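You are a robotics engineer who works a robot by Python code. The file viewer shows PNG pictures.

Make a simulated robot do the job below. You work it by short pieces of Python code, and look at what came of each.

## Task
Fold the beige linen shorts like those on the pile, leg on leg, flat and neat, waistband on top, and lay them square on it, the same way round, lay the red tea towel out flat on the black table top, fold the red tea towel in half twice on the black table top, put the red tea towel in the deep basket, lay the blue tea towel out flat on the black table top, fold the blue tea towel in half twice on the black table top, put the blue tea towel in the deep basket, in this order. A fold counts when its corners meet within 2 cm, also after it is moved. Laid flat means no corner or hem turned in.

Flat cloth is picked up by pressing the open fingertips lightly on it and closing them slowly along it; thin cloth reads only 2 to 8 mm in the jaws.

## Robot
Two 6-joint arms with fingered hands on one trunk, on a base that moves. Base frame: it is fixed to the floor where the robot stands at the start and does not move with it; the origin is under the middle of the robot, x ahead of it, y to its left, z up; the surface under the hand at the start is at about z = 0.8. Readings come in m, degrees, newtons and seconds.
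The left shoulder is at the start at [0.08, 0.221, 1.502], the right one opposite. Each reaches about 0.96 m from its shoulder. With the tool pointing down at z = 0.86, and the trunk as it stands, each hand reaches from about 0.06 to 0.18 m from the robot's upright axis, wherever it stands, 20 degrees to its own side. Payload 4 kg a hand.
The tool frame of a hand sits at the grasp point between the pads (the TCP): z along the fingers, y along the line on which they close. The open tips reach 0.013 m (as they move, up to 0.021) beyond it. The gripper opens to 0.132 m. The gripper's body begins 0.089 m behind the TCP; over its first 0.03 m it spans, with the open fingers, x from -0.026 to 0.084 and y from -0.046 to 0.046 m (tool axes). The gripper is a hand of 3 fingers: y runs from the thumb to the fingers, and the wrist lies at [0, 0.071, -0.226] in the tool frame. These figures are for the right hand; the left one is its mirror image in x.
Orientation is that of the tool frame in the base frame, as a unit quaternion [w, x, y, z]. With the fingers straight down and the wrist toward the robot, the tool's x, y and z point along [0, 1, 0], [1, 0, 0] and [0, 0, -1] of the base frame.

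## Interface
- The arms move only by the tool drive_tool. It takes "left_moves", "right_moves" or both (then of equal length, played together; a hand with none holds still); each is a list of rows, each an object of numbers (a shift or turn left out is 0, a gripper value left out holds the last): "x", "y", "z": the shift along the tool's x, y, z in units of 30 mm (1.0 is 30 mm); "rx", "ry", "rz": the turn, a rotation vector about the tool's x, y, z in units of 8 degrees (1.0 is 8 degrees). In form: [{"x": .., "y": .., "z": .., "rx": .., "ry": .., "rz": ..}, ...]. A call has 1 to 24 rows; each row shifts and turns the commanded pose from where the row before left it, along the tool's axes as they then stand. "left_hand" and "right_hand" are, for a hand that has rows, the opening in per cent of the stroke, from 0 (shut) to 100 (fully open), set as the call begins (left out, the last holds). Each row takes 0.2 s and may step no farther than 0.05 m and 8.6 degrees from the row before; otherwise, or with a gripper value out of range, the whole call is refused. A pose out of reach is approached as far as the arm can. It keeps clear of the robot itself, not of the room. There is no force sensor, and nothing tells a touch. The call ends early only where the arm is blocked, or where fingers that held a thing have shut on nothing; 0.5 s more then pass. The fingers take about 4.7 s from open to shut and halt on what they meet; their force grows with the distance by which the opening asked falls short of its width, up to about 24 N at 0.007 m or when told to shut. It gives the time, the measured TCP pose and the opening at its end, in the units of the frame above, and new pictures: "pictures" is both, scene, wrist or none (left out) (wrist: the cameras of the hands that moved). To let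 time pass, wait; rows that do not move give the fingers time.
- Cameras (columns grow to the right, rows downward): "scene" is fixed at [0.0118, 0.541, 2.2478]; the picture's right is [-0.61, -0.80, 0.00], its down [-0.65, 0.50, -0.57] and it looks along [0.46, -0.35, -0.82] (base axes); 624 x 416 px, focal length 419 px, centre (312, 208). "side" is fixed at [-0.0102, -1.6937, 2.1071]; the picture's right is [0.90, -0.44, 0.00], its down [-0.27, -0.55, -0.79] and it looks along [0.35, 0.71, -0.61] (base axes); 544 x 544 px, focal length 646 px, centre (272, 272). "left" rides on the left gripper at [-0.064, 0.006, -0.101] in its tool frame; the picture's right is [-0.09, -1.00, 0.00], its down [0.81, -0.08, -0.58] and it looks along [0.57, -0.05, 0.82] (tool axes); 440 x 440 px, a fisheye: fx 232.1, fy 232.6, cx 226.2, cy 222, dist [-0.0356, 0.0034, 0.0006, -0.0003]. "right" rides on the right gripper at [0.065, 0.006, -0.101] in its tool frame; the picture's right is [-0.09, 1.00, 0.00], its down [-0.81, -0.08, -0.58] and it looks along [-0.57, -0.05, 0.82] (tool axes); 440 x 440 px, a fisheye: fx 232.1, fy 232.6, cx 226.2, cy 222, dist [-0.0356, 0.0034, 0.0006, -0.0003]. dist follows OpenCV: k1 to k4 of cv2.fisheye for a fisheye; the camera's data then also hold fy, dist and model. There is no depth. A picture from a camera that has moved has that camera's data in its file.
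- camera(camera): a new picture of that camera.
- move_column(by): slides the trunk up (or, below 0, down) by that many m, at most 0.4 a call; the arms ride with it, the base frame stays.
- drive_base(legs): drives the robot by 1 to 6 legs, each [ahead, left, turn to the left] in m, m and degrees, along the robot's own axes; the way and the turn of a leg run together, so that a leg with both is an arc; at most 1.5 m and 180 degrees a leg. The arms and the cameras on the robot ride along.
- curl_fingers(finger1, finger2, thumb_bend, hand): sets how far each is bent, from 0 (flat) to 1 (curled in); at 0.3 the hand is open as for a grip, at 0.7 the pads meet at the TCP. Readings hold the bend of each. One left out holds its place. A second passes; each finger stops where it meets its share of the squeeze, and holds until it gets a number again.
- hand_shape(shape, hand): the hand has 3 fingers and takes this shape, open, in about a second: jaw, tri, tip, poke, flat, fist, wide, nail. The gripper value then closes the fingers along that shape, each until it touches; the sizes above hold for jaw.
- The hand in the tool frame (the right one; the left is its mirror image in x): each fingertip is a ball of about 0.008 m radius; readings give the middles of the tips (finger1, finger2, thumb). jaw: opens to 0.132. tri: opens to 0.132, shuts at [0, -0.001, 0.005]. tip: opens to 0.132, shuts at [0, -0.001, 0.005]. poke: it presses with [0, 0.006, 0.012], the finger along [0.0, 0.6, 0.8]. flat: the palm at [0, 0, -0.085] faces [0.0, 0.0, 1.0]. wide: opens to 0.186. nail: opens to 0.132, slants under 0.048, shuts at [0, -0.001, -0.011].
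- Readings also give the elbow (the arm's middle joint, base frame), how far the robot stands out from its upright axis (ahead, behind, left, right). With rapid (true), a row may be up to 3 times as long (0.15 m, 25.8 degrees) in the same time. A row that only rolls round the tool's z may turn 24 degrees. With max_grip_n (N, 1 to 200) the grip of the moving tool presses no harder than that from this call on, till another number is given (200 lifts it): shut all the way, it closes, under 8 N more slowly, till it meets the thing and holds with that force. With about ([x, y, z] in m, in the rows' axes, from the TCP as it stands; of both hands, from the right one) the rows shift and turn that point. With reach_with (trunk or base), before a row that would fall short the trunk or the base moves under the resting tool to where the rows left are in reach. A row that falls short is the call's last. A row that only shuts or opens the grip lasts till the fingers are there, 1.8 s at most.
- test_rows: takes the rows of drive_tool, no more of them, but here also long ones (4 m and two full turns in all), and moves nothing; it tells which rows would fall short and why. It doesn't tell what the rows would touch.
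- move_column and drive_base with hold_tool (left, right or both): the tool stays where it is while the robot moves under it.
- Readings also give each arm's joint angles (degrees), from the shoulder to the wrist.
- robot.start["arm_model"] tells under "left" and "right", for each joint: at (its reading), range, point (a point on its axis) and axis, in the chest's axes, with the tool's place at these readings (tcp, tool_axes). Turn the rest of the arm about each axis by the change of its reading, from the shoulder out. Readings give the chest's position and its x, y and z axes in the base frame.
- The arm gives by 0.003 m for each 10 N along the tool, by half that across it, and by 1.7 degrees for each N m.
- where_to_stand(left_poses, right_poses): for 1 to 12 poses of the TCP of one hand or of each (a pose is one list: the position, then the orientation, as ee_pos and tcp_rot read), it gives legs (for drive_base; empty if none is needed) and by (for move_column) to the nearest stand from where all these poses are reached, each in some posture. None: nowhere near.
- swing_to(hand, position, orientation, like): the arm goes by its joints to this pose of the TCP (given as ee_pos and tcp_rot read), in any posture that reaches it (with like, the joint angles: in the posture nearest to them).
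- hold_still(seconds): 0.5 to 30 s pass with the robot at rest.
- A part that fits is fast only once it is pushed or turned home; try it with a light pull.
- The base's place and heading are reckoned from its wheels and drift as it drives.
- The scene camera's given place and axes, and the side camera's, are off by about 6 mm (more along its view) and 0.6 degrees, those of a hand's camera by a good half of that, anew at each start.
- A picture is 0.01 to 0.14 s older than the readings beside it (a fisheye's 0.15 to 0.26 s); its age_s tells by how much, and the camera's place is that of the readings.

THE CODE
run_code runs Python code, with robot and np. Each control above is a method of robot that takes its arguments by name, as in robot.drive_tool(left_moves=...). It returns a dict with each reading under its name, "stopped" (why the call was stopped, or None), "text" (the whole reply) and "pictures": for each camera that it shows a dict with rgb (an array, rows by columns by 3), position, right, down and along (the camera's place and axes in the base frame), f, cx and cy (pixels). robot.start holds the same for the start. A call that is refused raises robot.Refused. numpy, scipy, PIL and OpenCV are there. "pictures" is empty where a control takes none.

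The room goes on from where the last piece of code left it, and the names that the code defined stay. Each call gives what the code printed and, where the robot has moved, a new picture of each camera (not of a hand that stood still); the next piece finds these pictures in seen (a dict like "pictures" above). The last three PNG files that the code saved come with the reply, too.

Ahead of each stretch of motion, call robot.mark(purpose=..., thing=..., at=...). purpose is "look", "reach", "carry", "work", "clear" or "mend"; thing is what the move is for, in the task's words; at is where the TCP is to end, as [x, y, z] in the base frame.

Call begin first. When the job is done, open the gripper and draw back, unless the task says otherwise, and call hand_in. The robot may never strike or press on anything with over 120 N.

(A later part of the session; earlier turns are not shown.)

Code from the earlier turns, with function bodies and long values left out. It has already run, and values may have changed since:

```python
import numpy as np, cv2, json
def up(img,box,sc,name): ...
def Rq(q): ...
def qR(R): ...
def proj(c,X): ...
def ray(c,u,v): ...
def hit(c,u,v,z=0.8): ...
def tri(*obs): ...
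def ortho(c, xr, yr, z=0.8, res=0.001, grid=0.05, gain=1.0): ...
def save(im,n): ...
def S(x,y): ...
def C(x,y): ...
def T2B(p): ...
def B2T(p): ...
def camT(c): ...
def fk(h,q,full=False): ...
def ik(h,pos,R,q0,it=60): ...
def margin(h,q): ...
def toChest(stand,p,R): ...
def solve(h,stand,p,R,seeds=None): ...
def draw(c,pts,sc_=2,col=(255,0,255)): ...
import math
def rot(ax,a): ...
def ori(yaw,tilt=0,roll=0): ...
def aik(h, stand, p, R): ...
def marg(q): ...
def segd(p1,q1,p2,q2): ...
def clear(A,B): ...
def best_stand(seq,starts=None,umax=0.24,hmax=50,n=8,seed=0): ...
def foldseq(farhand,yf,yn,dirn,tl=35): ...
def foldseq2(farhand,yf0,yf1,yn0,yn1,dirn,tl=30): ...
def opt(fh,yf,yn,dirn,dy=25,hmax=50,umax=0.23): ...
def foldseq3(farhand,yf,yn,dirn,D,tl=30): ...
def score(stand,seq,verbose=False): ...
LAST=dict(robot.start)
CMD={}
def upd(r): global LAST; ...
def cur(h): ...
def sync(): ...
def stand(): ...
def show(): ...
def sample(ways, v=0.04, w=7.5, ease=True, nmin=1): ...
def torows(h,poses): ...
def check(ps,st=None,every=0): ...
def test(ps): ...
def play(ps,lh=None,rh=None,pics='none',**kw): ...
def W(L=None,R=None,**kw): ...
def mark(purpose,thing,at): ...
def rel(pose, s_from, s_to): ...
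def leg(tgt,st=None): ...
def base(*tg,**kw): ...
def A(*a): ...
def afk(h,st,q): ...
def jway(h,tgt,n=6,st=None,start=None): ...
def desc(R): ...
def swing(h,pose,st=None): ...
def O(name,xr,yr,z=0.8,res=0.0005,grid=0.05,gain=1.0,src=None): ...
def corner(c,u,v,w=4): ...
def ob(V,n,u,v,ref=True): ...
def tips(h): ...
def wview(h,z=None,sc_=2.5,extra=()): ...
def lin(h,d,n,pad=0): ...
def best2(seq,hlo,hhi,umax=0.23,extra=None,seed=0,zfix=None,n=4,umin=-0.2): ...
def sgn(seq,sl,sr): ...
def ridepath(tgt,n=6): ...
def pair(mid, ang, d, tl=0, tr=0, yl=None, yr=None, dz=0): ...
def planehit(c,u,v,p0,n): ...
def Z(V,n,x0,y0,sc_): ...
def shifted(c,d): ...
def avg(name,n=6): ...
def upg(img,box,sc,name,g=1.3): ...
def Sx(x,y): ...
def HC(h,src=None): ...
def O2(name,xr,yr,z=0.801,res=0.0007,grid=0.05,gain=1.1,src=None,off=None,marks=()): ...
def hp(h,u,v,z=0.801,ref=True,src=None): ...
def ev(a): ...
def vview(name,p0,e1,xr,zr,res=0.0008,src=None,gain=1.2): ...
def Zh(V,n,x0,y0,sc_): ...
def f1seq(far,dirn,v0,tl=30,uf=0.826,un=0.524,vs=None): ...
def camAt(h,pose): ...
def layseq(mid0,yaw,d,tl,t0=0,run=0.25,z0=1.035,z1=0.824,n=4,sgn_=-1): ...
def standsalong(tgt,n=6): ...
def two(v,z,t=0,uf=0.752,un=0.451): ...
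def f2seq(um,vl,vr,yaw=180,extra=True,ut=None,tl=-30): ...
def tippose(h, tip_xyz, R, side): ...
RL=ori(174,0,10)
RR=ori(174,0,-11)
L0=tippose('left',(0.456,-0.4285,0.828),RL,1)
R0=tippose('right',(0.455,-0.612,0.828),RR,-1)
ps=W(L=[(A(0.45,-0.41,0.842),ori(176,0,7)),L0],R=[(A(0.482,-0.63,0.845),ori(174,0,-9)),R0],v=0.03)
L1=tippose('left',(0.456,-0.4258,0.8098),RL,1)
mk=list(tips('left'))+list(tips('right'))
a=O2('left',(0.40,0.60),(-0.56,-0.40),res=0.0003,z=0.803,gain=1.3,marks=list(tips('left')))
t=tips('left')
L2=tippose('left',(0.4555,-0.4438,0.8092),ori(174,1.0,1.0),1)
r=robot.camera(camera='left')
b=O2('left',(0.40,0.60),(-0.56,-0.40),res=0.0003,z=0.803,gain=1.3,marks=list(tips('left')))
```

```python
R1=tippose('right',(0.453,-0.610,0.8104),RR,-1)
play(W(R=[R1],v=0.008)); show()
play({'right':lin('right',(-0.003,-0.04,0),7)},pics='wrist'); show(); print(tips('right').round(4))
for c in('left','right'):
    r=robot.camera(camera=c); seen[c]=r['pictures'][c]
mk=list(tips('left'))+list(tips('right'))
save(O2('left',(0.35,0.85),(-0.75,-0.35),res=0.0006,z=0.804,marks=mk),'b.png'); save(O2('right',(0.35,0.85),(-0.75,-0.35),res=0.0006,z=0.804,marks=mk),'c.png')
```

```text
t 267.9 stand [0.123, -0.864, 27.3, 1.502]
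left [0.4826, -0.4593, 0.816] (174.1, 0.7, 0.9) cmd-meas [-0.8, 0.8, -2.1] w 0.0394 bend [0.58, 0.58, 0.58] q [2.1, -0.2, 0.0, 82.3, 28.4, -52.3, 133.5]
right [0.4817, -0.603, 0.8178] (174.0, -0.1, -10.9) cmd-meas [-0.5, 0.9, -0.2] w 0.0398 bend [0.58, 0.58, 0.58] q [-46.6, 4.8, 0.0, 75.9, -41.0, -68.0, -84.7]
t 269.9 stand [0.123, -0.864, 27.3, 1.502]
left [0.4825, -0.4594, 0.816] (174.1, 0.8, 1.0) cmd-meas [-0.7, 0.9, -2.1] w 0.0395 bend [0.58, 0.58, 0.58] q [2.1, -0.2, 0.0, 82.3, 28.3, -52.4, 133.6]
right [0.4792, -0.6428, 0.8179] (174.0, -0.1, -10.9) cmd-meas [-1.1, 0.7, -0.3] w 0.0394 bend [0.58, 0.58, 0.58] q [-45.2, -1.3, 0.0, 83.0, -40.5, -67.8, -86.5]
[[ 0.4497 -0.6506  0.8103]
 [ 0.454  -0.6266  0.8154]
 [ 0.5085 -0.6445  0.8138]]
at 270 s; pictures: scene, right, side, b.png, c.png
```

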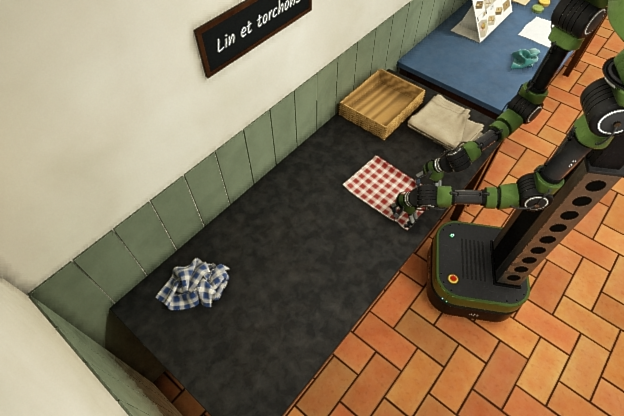

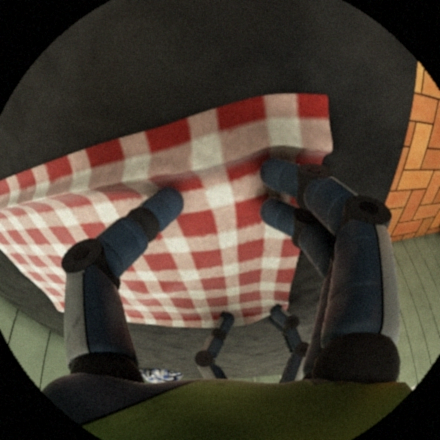

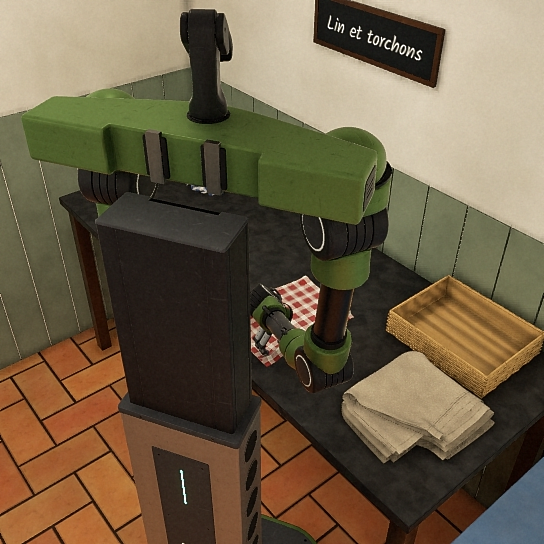

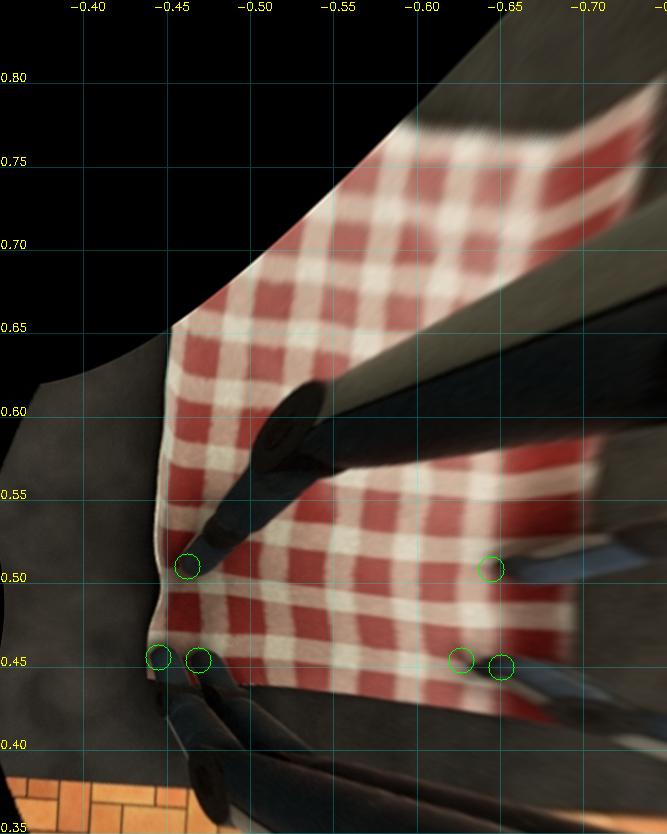

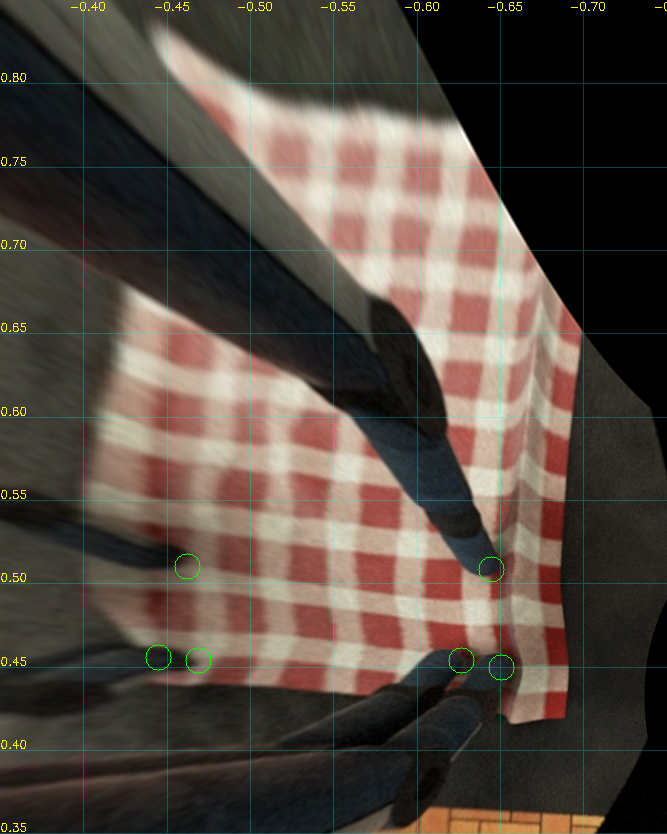

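```python
mark('reach','red tea towel',(0.613,-0.476,0.815))
pl,pr_=CMD['left'][0],CMD['right'][0]
wL=[(pl+A(0.002,0,0.025),ori(174,0,0)),(A(0.55,-0.466,0.853),ori(174)),(A(0.613,-0.474,0.853),ori(174))]
wR=[(pr_+A(0.002,0,0.025),ori(174,0,-8)),(A(0.54,-0.652,0.853),ori(174,0,-3)),(A(0.594,-0.660,0.853),ori(174))]
ps=W(L=wL,R=wR,v=0.03); m=check(ps)
play(ps,pics='wrist'); show()
for c in('left','right','scene'):
    r=robot.camera(camera=c); seen[c]=r['pictures'][c]
mk=list(tips('left'))+list(tips('right'))
save(O2('left',(0.38,0.85),(-0.76,-0.38),res=0.0005,z=0.804,marks=mk),'b.png'); save(O2('right',(0.38,0.85),(-0.76,-0.38),res=0.0005,z=0.804,marks=mk),'c.png')
up(seen['scene']['rgb'],(330,145,450,245),8,'a.png')
```

```text
Traceback (most recent call last):
  File "code157", line 5, in <module>
    ps=W(L=wL,R=wR,v=0.03); m=check(ps)
                              ~~~~~^^^^
  File "code12", line 54, in check
    q,pt=aik(h,st,*po); pts[h]=pt; qs[h]=q
         ~~~^^^^^^^^^^
  File "code6", line 18, in aik
    over=D-(L1+L2-1e-4)
            ~~~~~^~~~~
TypeError: unsupported operand type(s) for -: 'tuple' and 'float'
at 270 s; pictures: none, as the robot has not moved
```

```python
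L1,L2=0.3769,0.3441
print(aik('left',stand(),*cur('left'))[0].round(1),LAST['left_joint angles'])
ps=W(L=wL,R=wR,v=0.03); m=check(ps)
play(ps,pics='wrist'); show()
for c in('left','right','scene'):
    r=robot.camera(camera=c); seen[c]=r['pictures'][c]
mk=list(tips('left'))+list(tips('right'))
save(O2('left',(0.38,0.85),(-0.76,-0.38),res=0.0005,z=0.804,marks=mk),'b.png'); save(O2('right',(0.38,0.85),(-0.76,-0.38),res=0.0005,z=0.804,marks=mk),'c.png')
up(seen['scene']['rgb'],(330,145,450,245),8,'a.png')
```

```text
[  2.2  -0.8  82.6  28.2 -52.4 133.5] [2.1, -0.2, 0.0, 82.3, 28.3, -52.4, 133.6]
rows 7 margin (27.4, 'left', 6, [-7.0, 16.0, 68.0, 22.0, -49.0, 145.0]) clear (0.049, 6) jump 6 minj4 68
t 271.8 stand [0.123, -0.864, 27.3, 1.502]
left [0.6138, -0.4748, 0.8526] (174.0, 0.2, -0.2) cmd-meas [-0.8, 0.8, 0.4] w 0.0397 bend [0.58, 0.58, 0.58] q [-7.5, 16.3, 0.0, 67.8, 21.4, -48.9, 145.2]
right [0.5951, -0.661, 0.8527] (174.0, 0.1, -0.2) cmd-meas [-1.1, 1.0, 0.3] w 0.0395 bend [0.58, 0.58, 0.58] q [-30.9, 8.7, 0.0, 78.0, -37.6, -70.8, -108.2]
at 272 s; pictures: scene, right, left, side, b.png, c.png, a.png
```

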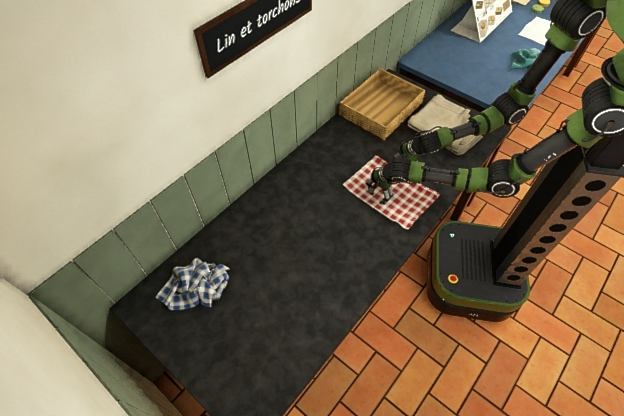

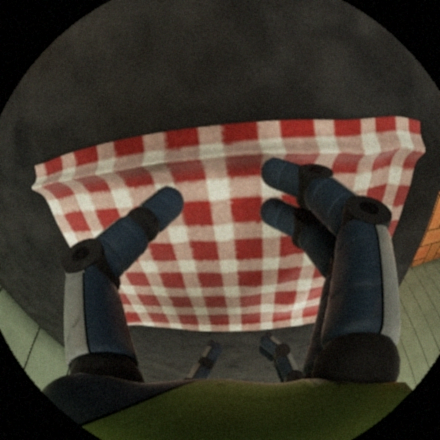

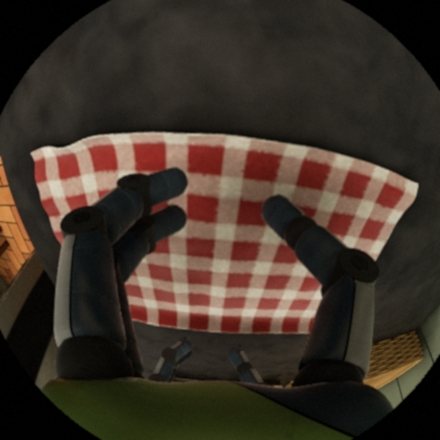

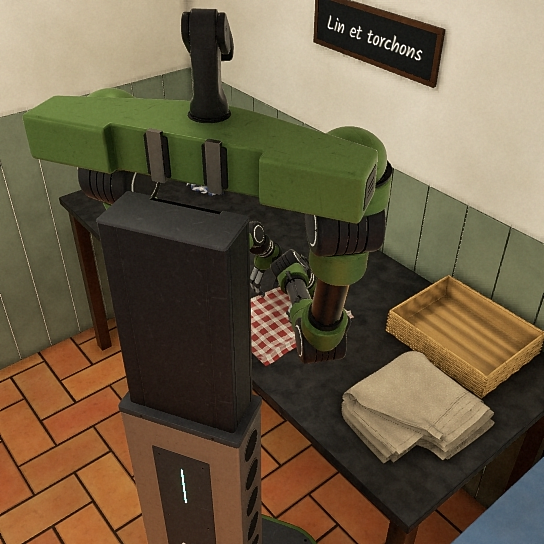

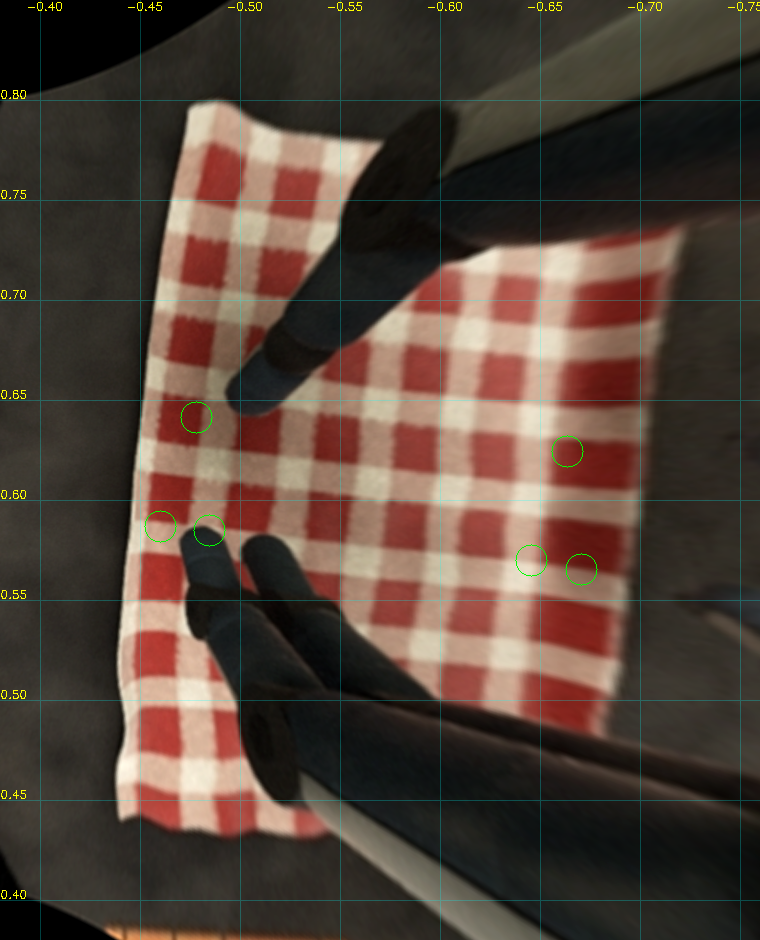

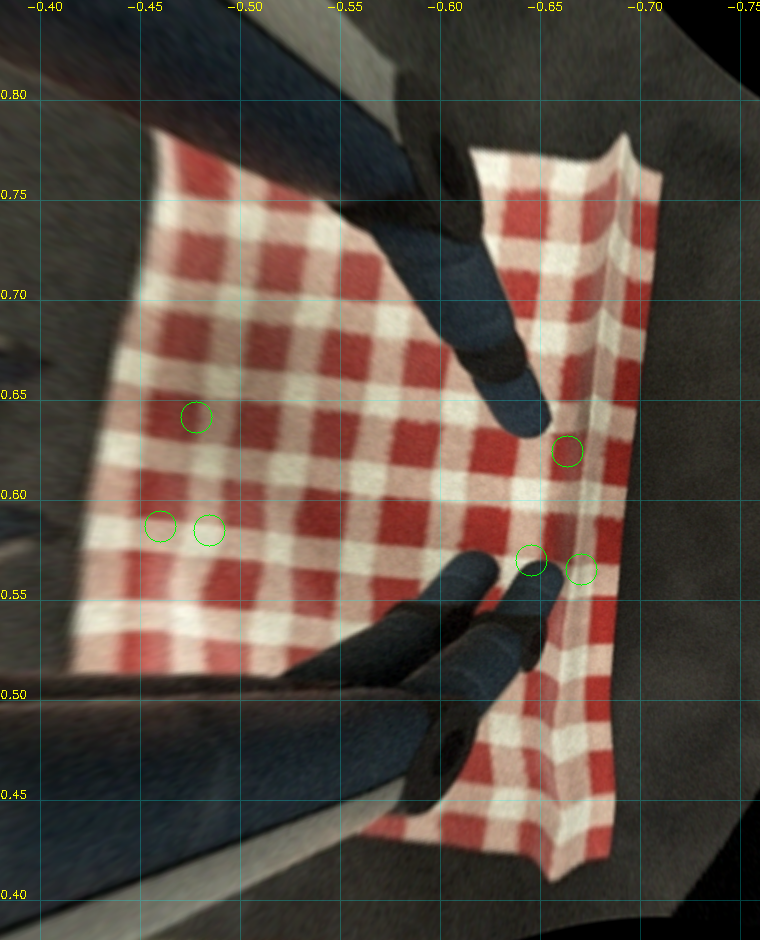

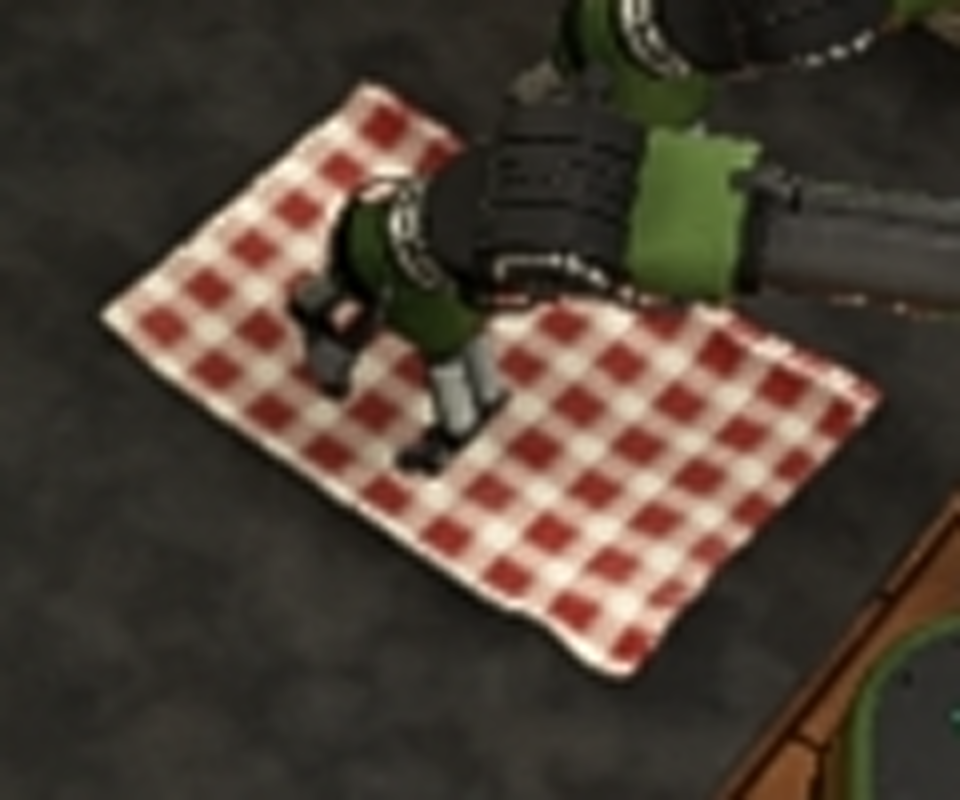

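```python
PRE=dict(seen)
ps=W(L=[(A(0.6168,-0.4765,0.8143),ori(174.5))],R=[(A(0.6000,-0.660,0.8143),ori(174.5))],v=0.012); check(ps)
play(ps); show()
play({h:lin(h,(0,0,0),8) for h in('left','right')},lh=0,rh=0,pics='wrist'); show(); print(tips('left').round(4),tips('right').round(4))
for c in('left','right','scene'):
    r=robot.camera(camera=c); seen[c]=r['pictures'][c]
mk=list(tips('left'))+list(tips('right'))
save(O2('left',(0.38,0.85),(-0.76,-0.38),res=0.0005,z=0.804,marks=mk),'b.png'); save(O2('right',(0.38,0.85),(-0.76,-0.38),res=0.0005,z=0.804,marks=mk),'c.png')
save(np.hstack([O2('scene',(0.38,0.85),(-0.76,-0.38),res=0.0007,z=0.804,src=s_) for s_ in(PRE,seen)]),'a.png')
```

```text
rows 5 margin (27.7, 'left', 0, [-7.0, 16.0, 66.0, 22.0, -48.0, 144.0]) clear (0.049, 0) jump 3 minj4 57
t 273.4 stand [0.123, -0.864, 27.3, 1.502]
left [0.6176, -0.4769, 0.8156] (174.5, 0.1, -0.1) cmd-meas [-0.8, 0.4, -1.3] w 0.0398 bend [0.58, 0.58, 0.58] q [-7.9, 19.1, 0.0, 57.1, 23.8, -41.4, 142.1]
right [0.601, -0.6601, 0.8157] (174.5, 0.1, -0.2) cmd-meas [-1.0, 0.1, -1.4] w 0.0398 bend [0.58, 0.58, 0.58] q [-30.1, 10.9, 0.0, 68.6, -39.1, -64.5, -104.5]
t 277.2 stand [0.123, -0.864, 27.3, 1.502]
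left [0.6178, -0.4773, 0.816] (174.5, 0.1, -0.1) cmd-meas [-1.0, 0.8, -1.7] w 0.0 bend [0.7, 0.7, 0.71] q [-7.9, 19.1, 0.0, 57.1, 23.8, -41.4, 142.1]
right [0.6013, -0.6592, 0.8168] (174.6, -0.0, -0.3) cmd-meas [-1.3, -0.8, -2.5] w 0.0 bend [0.7, 0.7, 0.7] q [-30.2, 10.9, 0.0, 68.8, -39.1, -64.5, -104.5]
[[ 0.6113 -0.4649  0.8097]
 [ 0.611  -0.4881  0.8096]
 [ 0.6257 -0.478   0.8122]] [[ 0.593  -0.6707  0.8111]
 [ 0.5954 -0.6459  0.811 ]
 [ 0.6099 -0.6596  0.8126]]
at 277 s; pictures: scene, right, left, side, b.png, c.png, a.png
```

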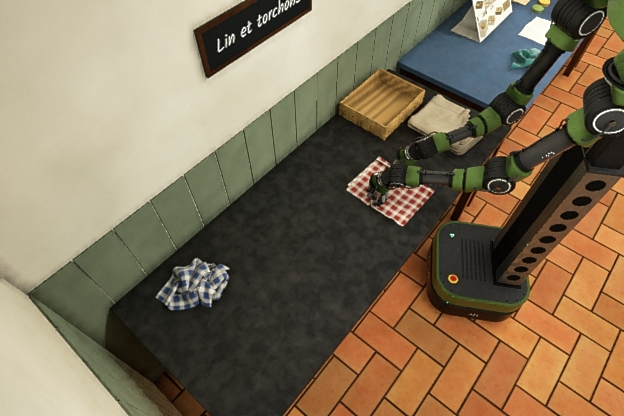

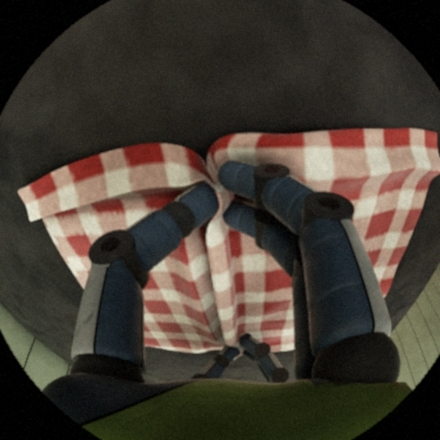

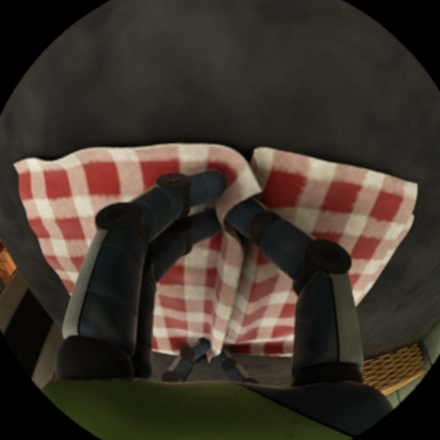

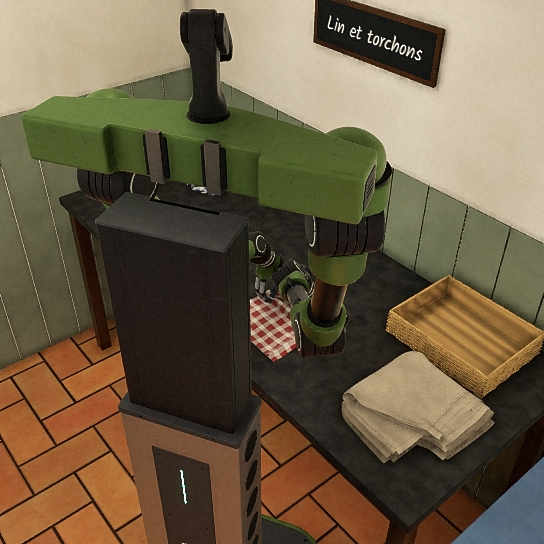

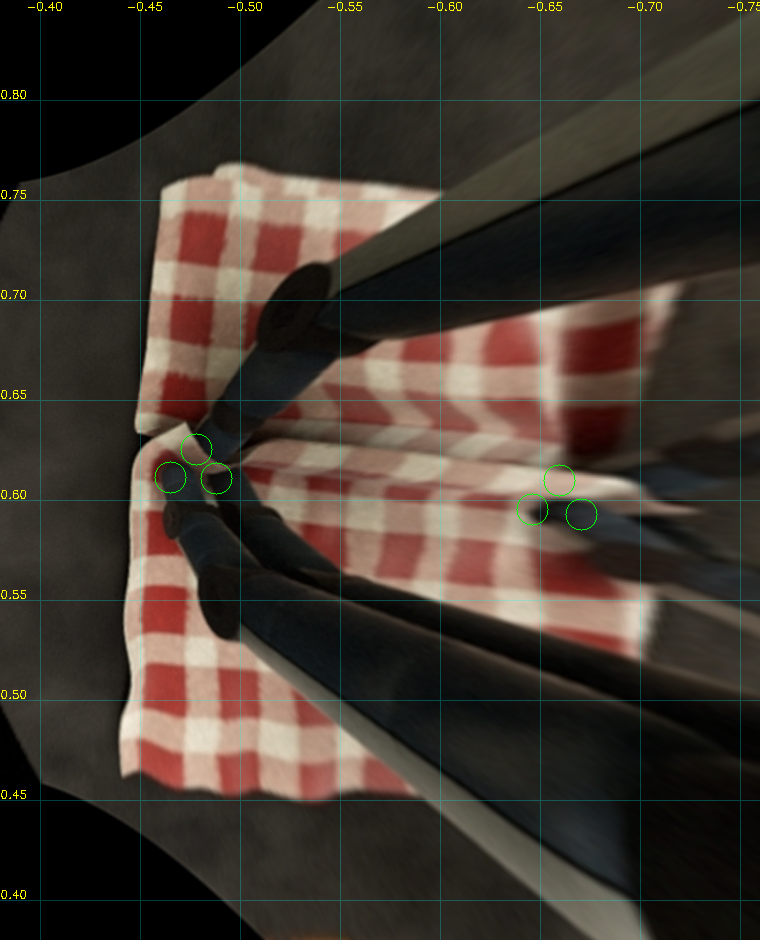

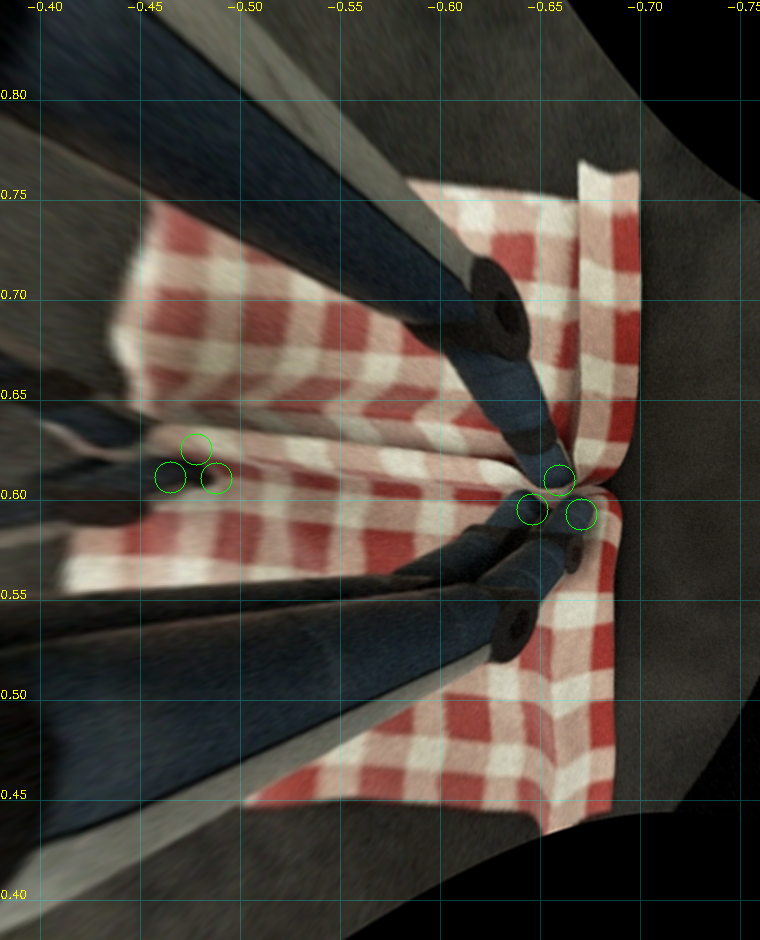

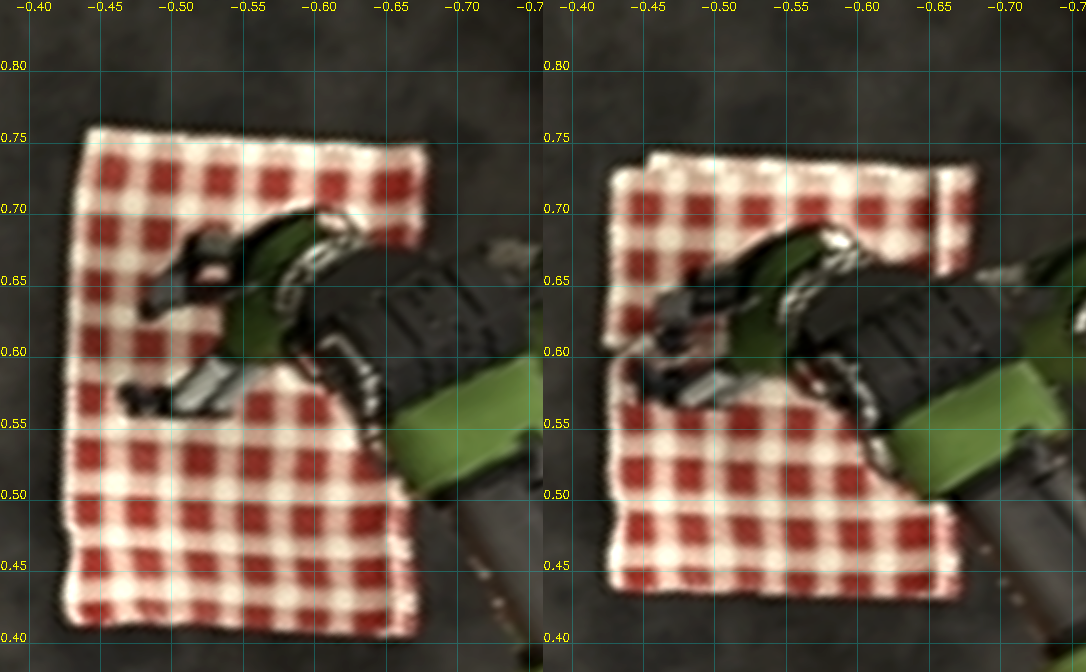

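```python
ax=A(math.cos(math.radians(-5.5)),math.sin(math.radians(-5.5)),0)
PL0,PR0=A(0.6168,-0.4765,0),A(0.6000,-0.660,0)
def f2(s,z,t=0): return (PL0+ax*s+A(0,0,z),ori(174.5,t)),(PR0+ax*s+A(0,0,z),ori(174.5,t))
wp=[f2(0.01,0.88),f2(0.06,0.955),f2(0.16,0.988,-4)]
ps=W(L=[w[0] for w in wp],R=[w[1] for w in wp],v=0.025); m=check(ps,every=3)
mark('work','red tea towel',(0.59,-0.475,0.826))
if m[0]>5:
    play(ps,pics='wrist'); show()
    for c in('left','right','scene','side'):
        r=robot.camera(camera=c); seen[c]=r['pictures'][c]
    upg(seen['left']['rgb'],(150,70,310,380),4,'b.png'); upg(seen['right']['rgb'],(140,70,300,380),4,'c.png'); up(seen['scene']['rgb'],(320,120,420,220),9,'a.png')
```

```text
0 {'left': [-8.0, 18.0, 60.0, 23.0, -43.0, 143.0], 'right': [-30.0, 10.0, 71.0, -39.0, -66.0, -105.0]} 0.049
3 {'left': [-8.0, 17.0, 72.0, 19.0, -54.0, 149.0], 'right': [-29.0, 9.0, 83.0, -36.0, -74.0, -114.0]} 0.048
6 {'left': [-10.0, 23.0, 73.0, 17.0, -60.0, 154.0], 'right': [-25.0, 12.0, 89.0, -33.0, -79.0, -122.0]} 0.05
9 {'left': [-12.0, 32.0, 64.0, 16.0, -56.0, 155.0], 'right': [-20.0, 17.0, 86.0, -33.0, -77.0, -128.0]} 0.053
12 {'left': [-13.0, 40.0, 51.0, 17.0, -50.0, 154.0], 'right': [-16.0, 22.0, 81.0, -33.0, -73.0, -130.0]} 0.054
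rows 13 margin (17.0, 'left', 9, [-12.0, 32.0, 64.0, 16.0, -56.0, 155.0]) clear (0.048, 2) jump 5 minj4 51
t 280.3 stand [0.123, -0.864, 27.3, 1.502]
left [0.7771, -0.4933, 0.9869] (174.5, -3.8, -0.0) cmd-meas [-1.0, 1.5, 1.1] w 0.0 bend [0.7, 0.7, 0.71] q [-13.6, 40.2, 0.0, 51.1, 17.1, -50.2, 154.7]
right [0.7607, -0.6761, 0.9873] (174.6, -3.7, -0.3) cmd-meas [-1.5, 0.8, 0.7] w 0.0 bend [0.7, 0.7, 0.7] q [-15.8, 22.0, 0.0, 81.2, -32.5, -73.3, -130.4]
at 281 s; pictures: scene, right, left, side, b.png, c.png, a.png
```

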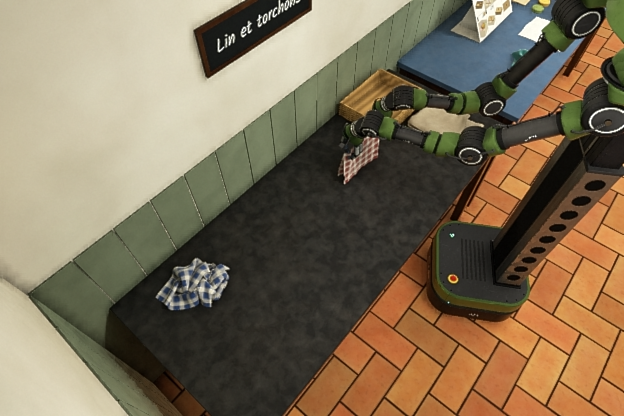

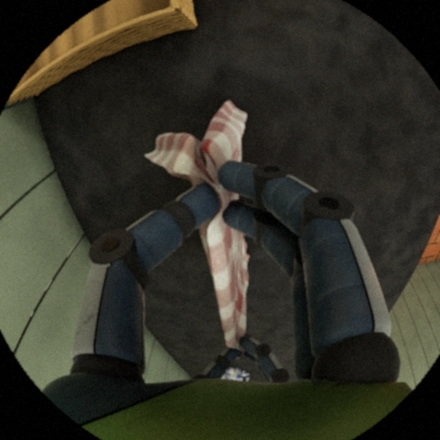

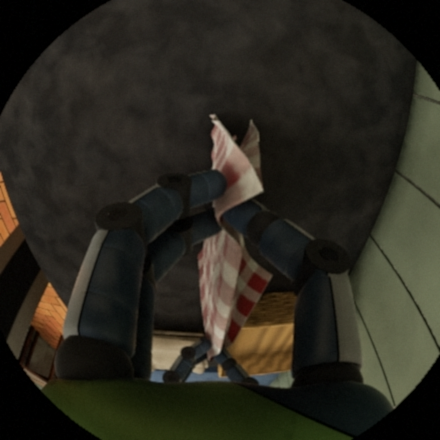

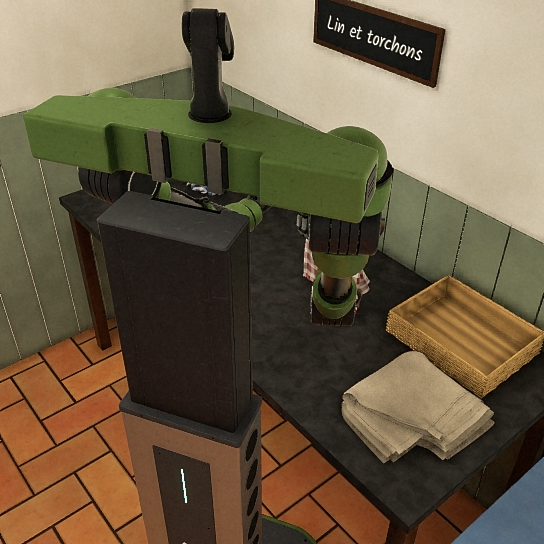

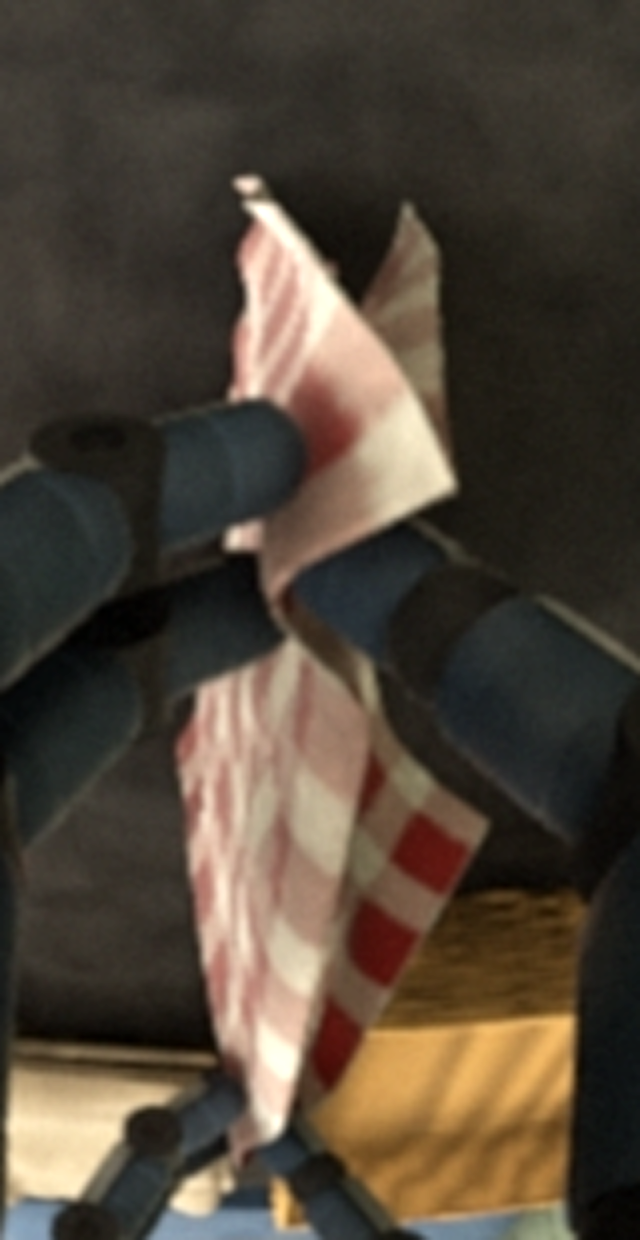

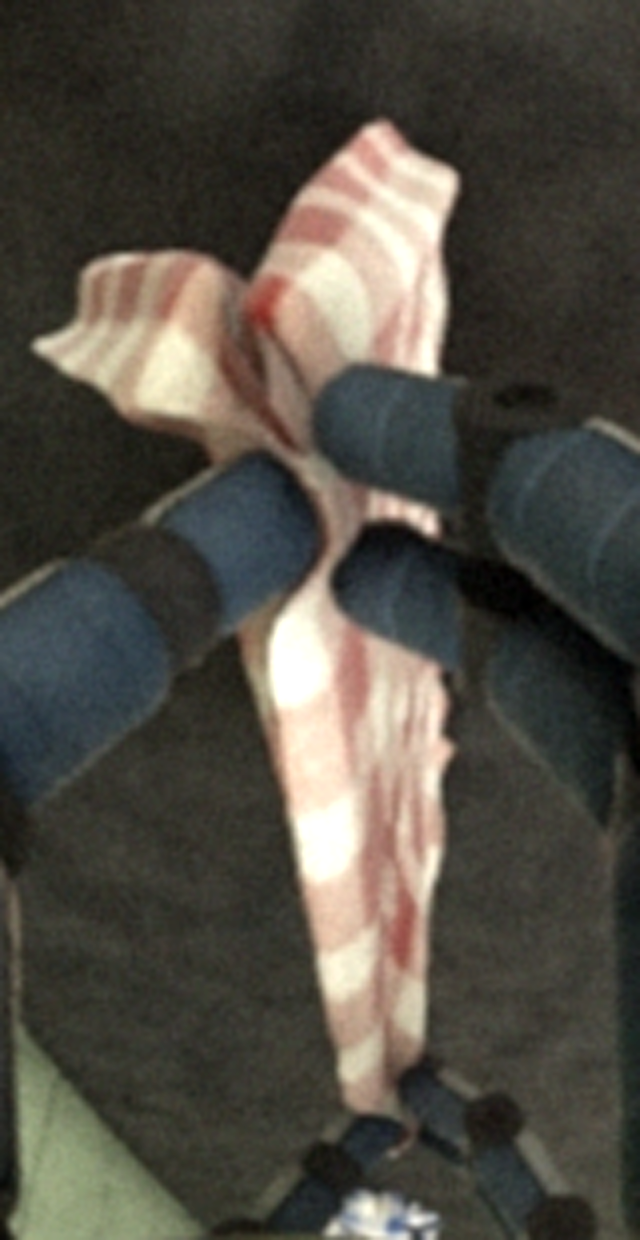

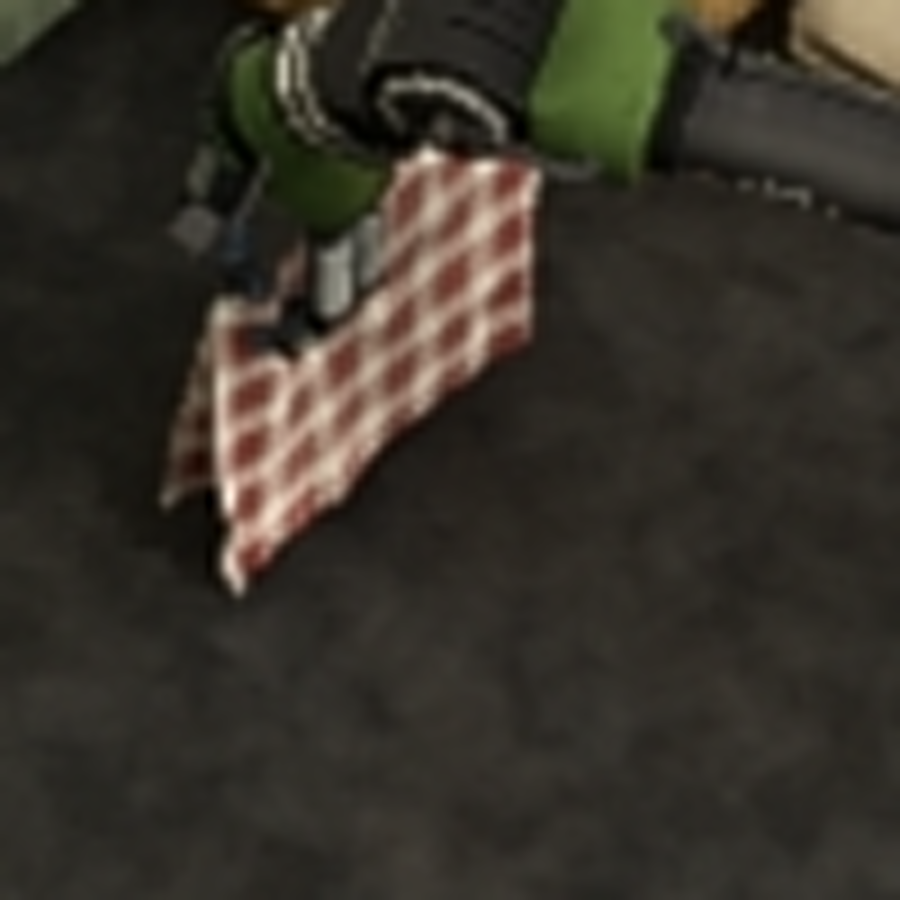

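```python
wp=[f2(0.152,0.967,-5),f2(0.09,0.946,-12),f2(0.02,0.888,-27),f2(-0.05,0.828,-38)]
ps=W(L=[w[0] for w in wp],R=[w[1] for w in wp],v=0.02); m=check(ps,every=3)
```

```text
0 {'left': [-13.0, 39.0, 50.0, 18.0, -48.0, 154.0], 'right': [-16.0, 21.0, 80.0, -34.0, -72.0, -129.0]} 0.054
3 {'left': [-11.0, 27.0, 66.0, 23.0, -47.0, 150.0], 'right': [-22.0, 14.0, 84.0, -42.0, -71.0, -120.0]} 0.052
6 {'left': [-8.0, 15.0, 76.0, 33.0, -41.0, 140.0], 'right': [-31.0, 8.0, 85.0, -54.0, -70.0, -108.0]} 0.047
9 {'left': [-4.0, 6.0, 78.0, 55.0, -33.0, 117.0], 'right': [-39.0, 5.0, 79.0, -67.0, -71.0, -91.0]} 0.042
12 {'left': [1.0, 0.0, 74.0, 82.0, -33.0, 88.0], 'right': [-48.0, 6.0, 68.0, -76.0, -77.0, -77.0]} 0.038
15 {'left': [5.0, -2.0, 70.0, 99.0, -37.0, 69.0], 'right': [-54.0, 8.0, 57.0, -80.0, -82.0, -66.0]} 0.035
rows 16 margin (18.4, 'left', 0, [-13.0, 39.0, 50.0, 18.0, -48.0, 154.0]) clear (0.035, 15) jump 10 minj4 50
at 281 s; pictures: none, as the robot has not moved
```

```python
play(ps,pics='wrist'); show()
for c in('left','right','scene','side'):
    r=robot.camera(camera=c); seen[c]=r['pictures'][c]
upg(seen['left']['rgb'],(190,100,440,390),4,'b.png'); upg(seen['right']['rgb'],(20,90,270,380),4,'c.png'); up(seen['scene']['rgb'],(330,135,430,225),10,'a.png')
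```

```text
t 285.9 stand [0.123, -0.864, 27.3, 1.502]
left [0.568, -0.4723, 0.8277] (174.3, -37.8, -0.2) cmd-meas [-0.9, 0.6, 0.3] w 0.0 bend [0.7, 0.7, 0.71] q [4.8, -1.4, 0.0, 69.4, 99.1, -37.1, 69.2]
right [0.5515, -0.6548, 0.8286] (174.6, -38.2, -0.3) cmd-meas [-1.3, -0.4, -0.6] w 0.0 bend [0.71, 0.71, 0.7] q [-53.6, 8.6, 0.0, 57.3, -80.8, -81.7, -66.5]
at 286 s; pictures: scene, right, left, side, b.png, c.png, a.png
```

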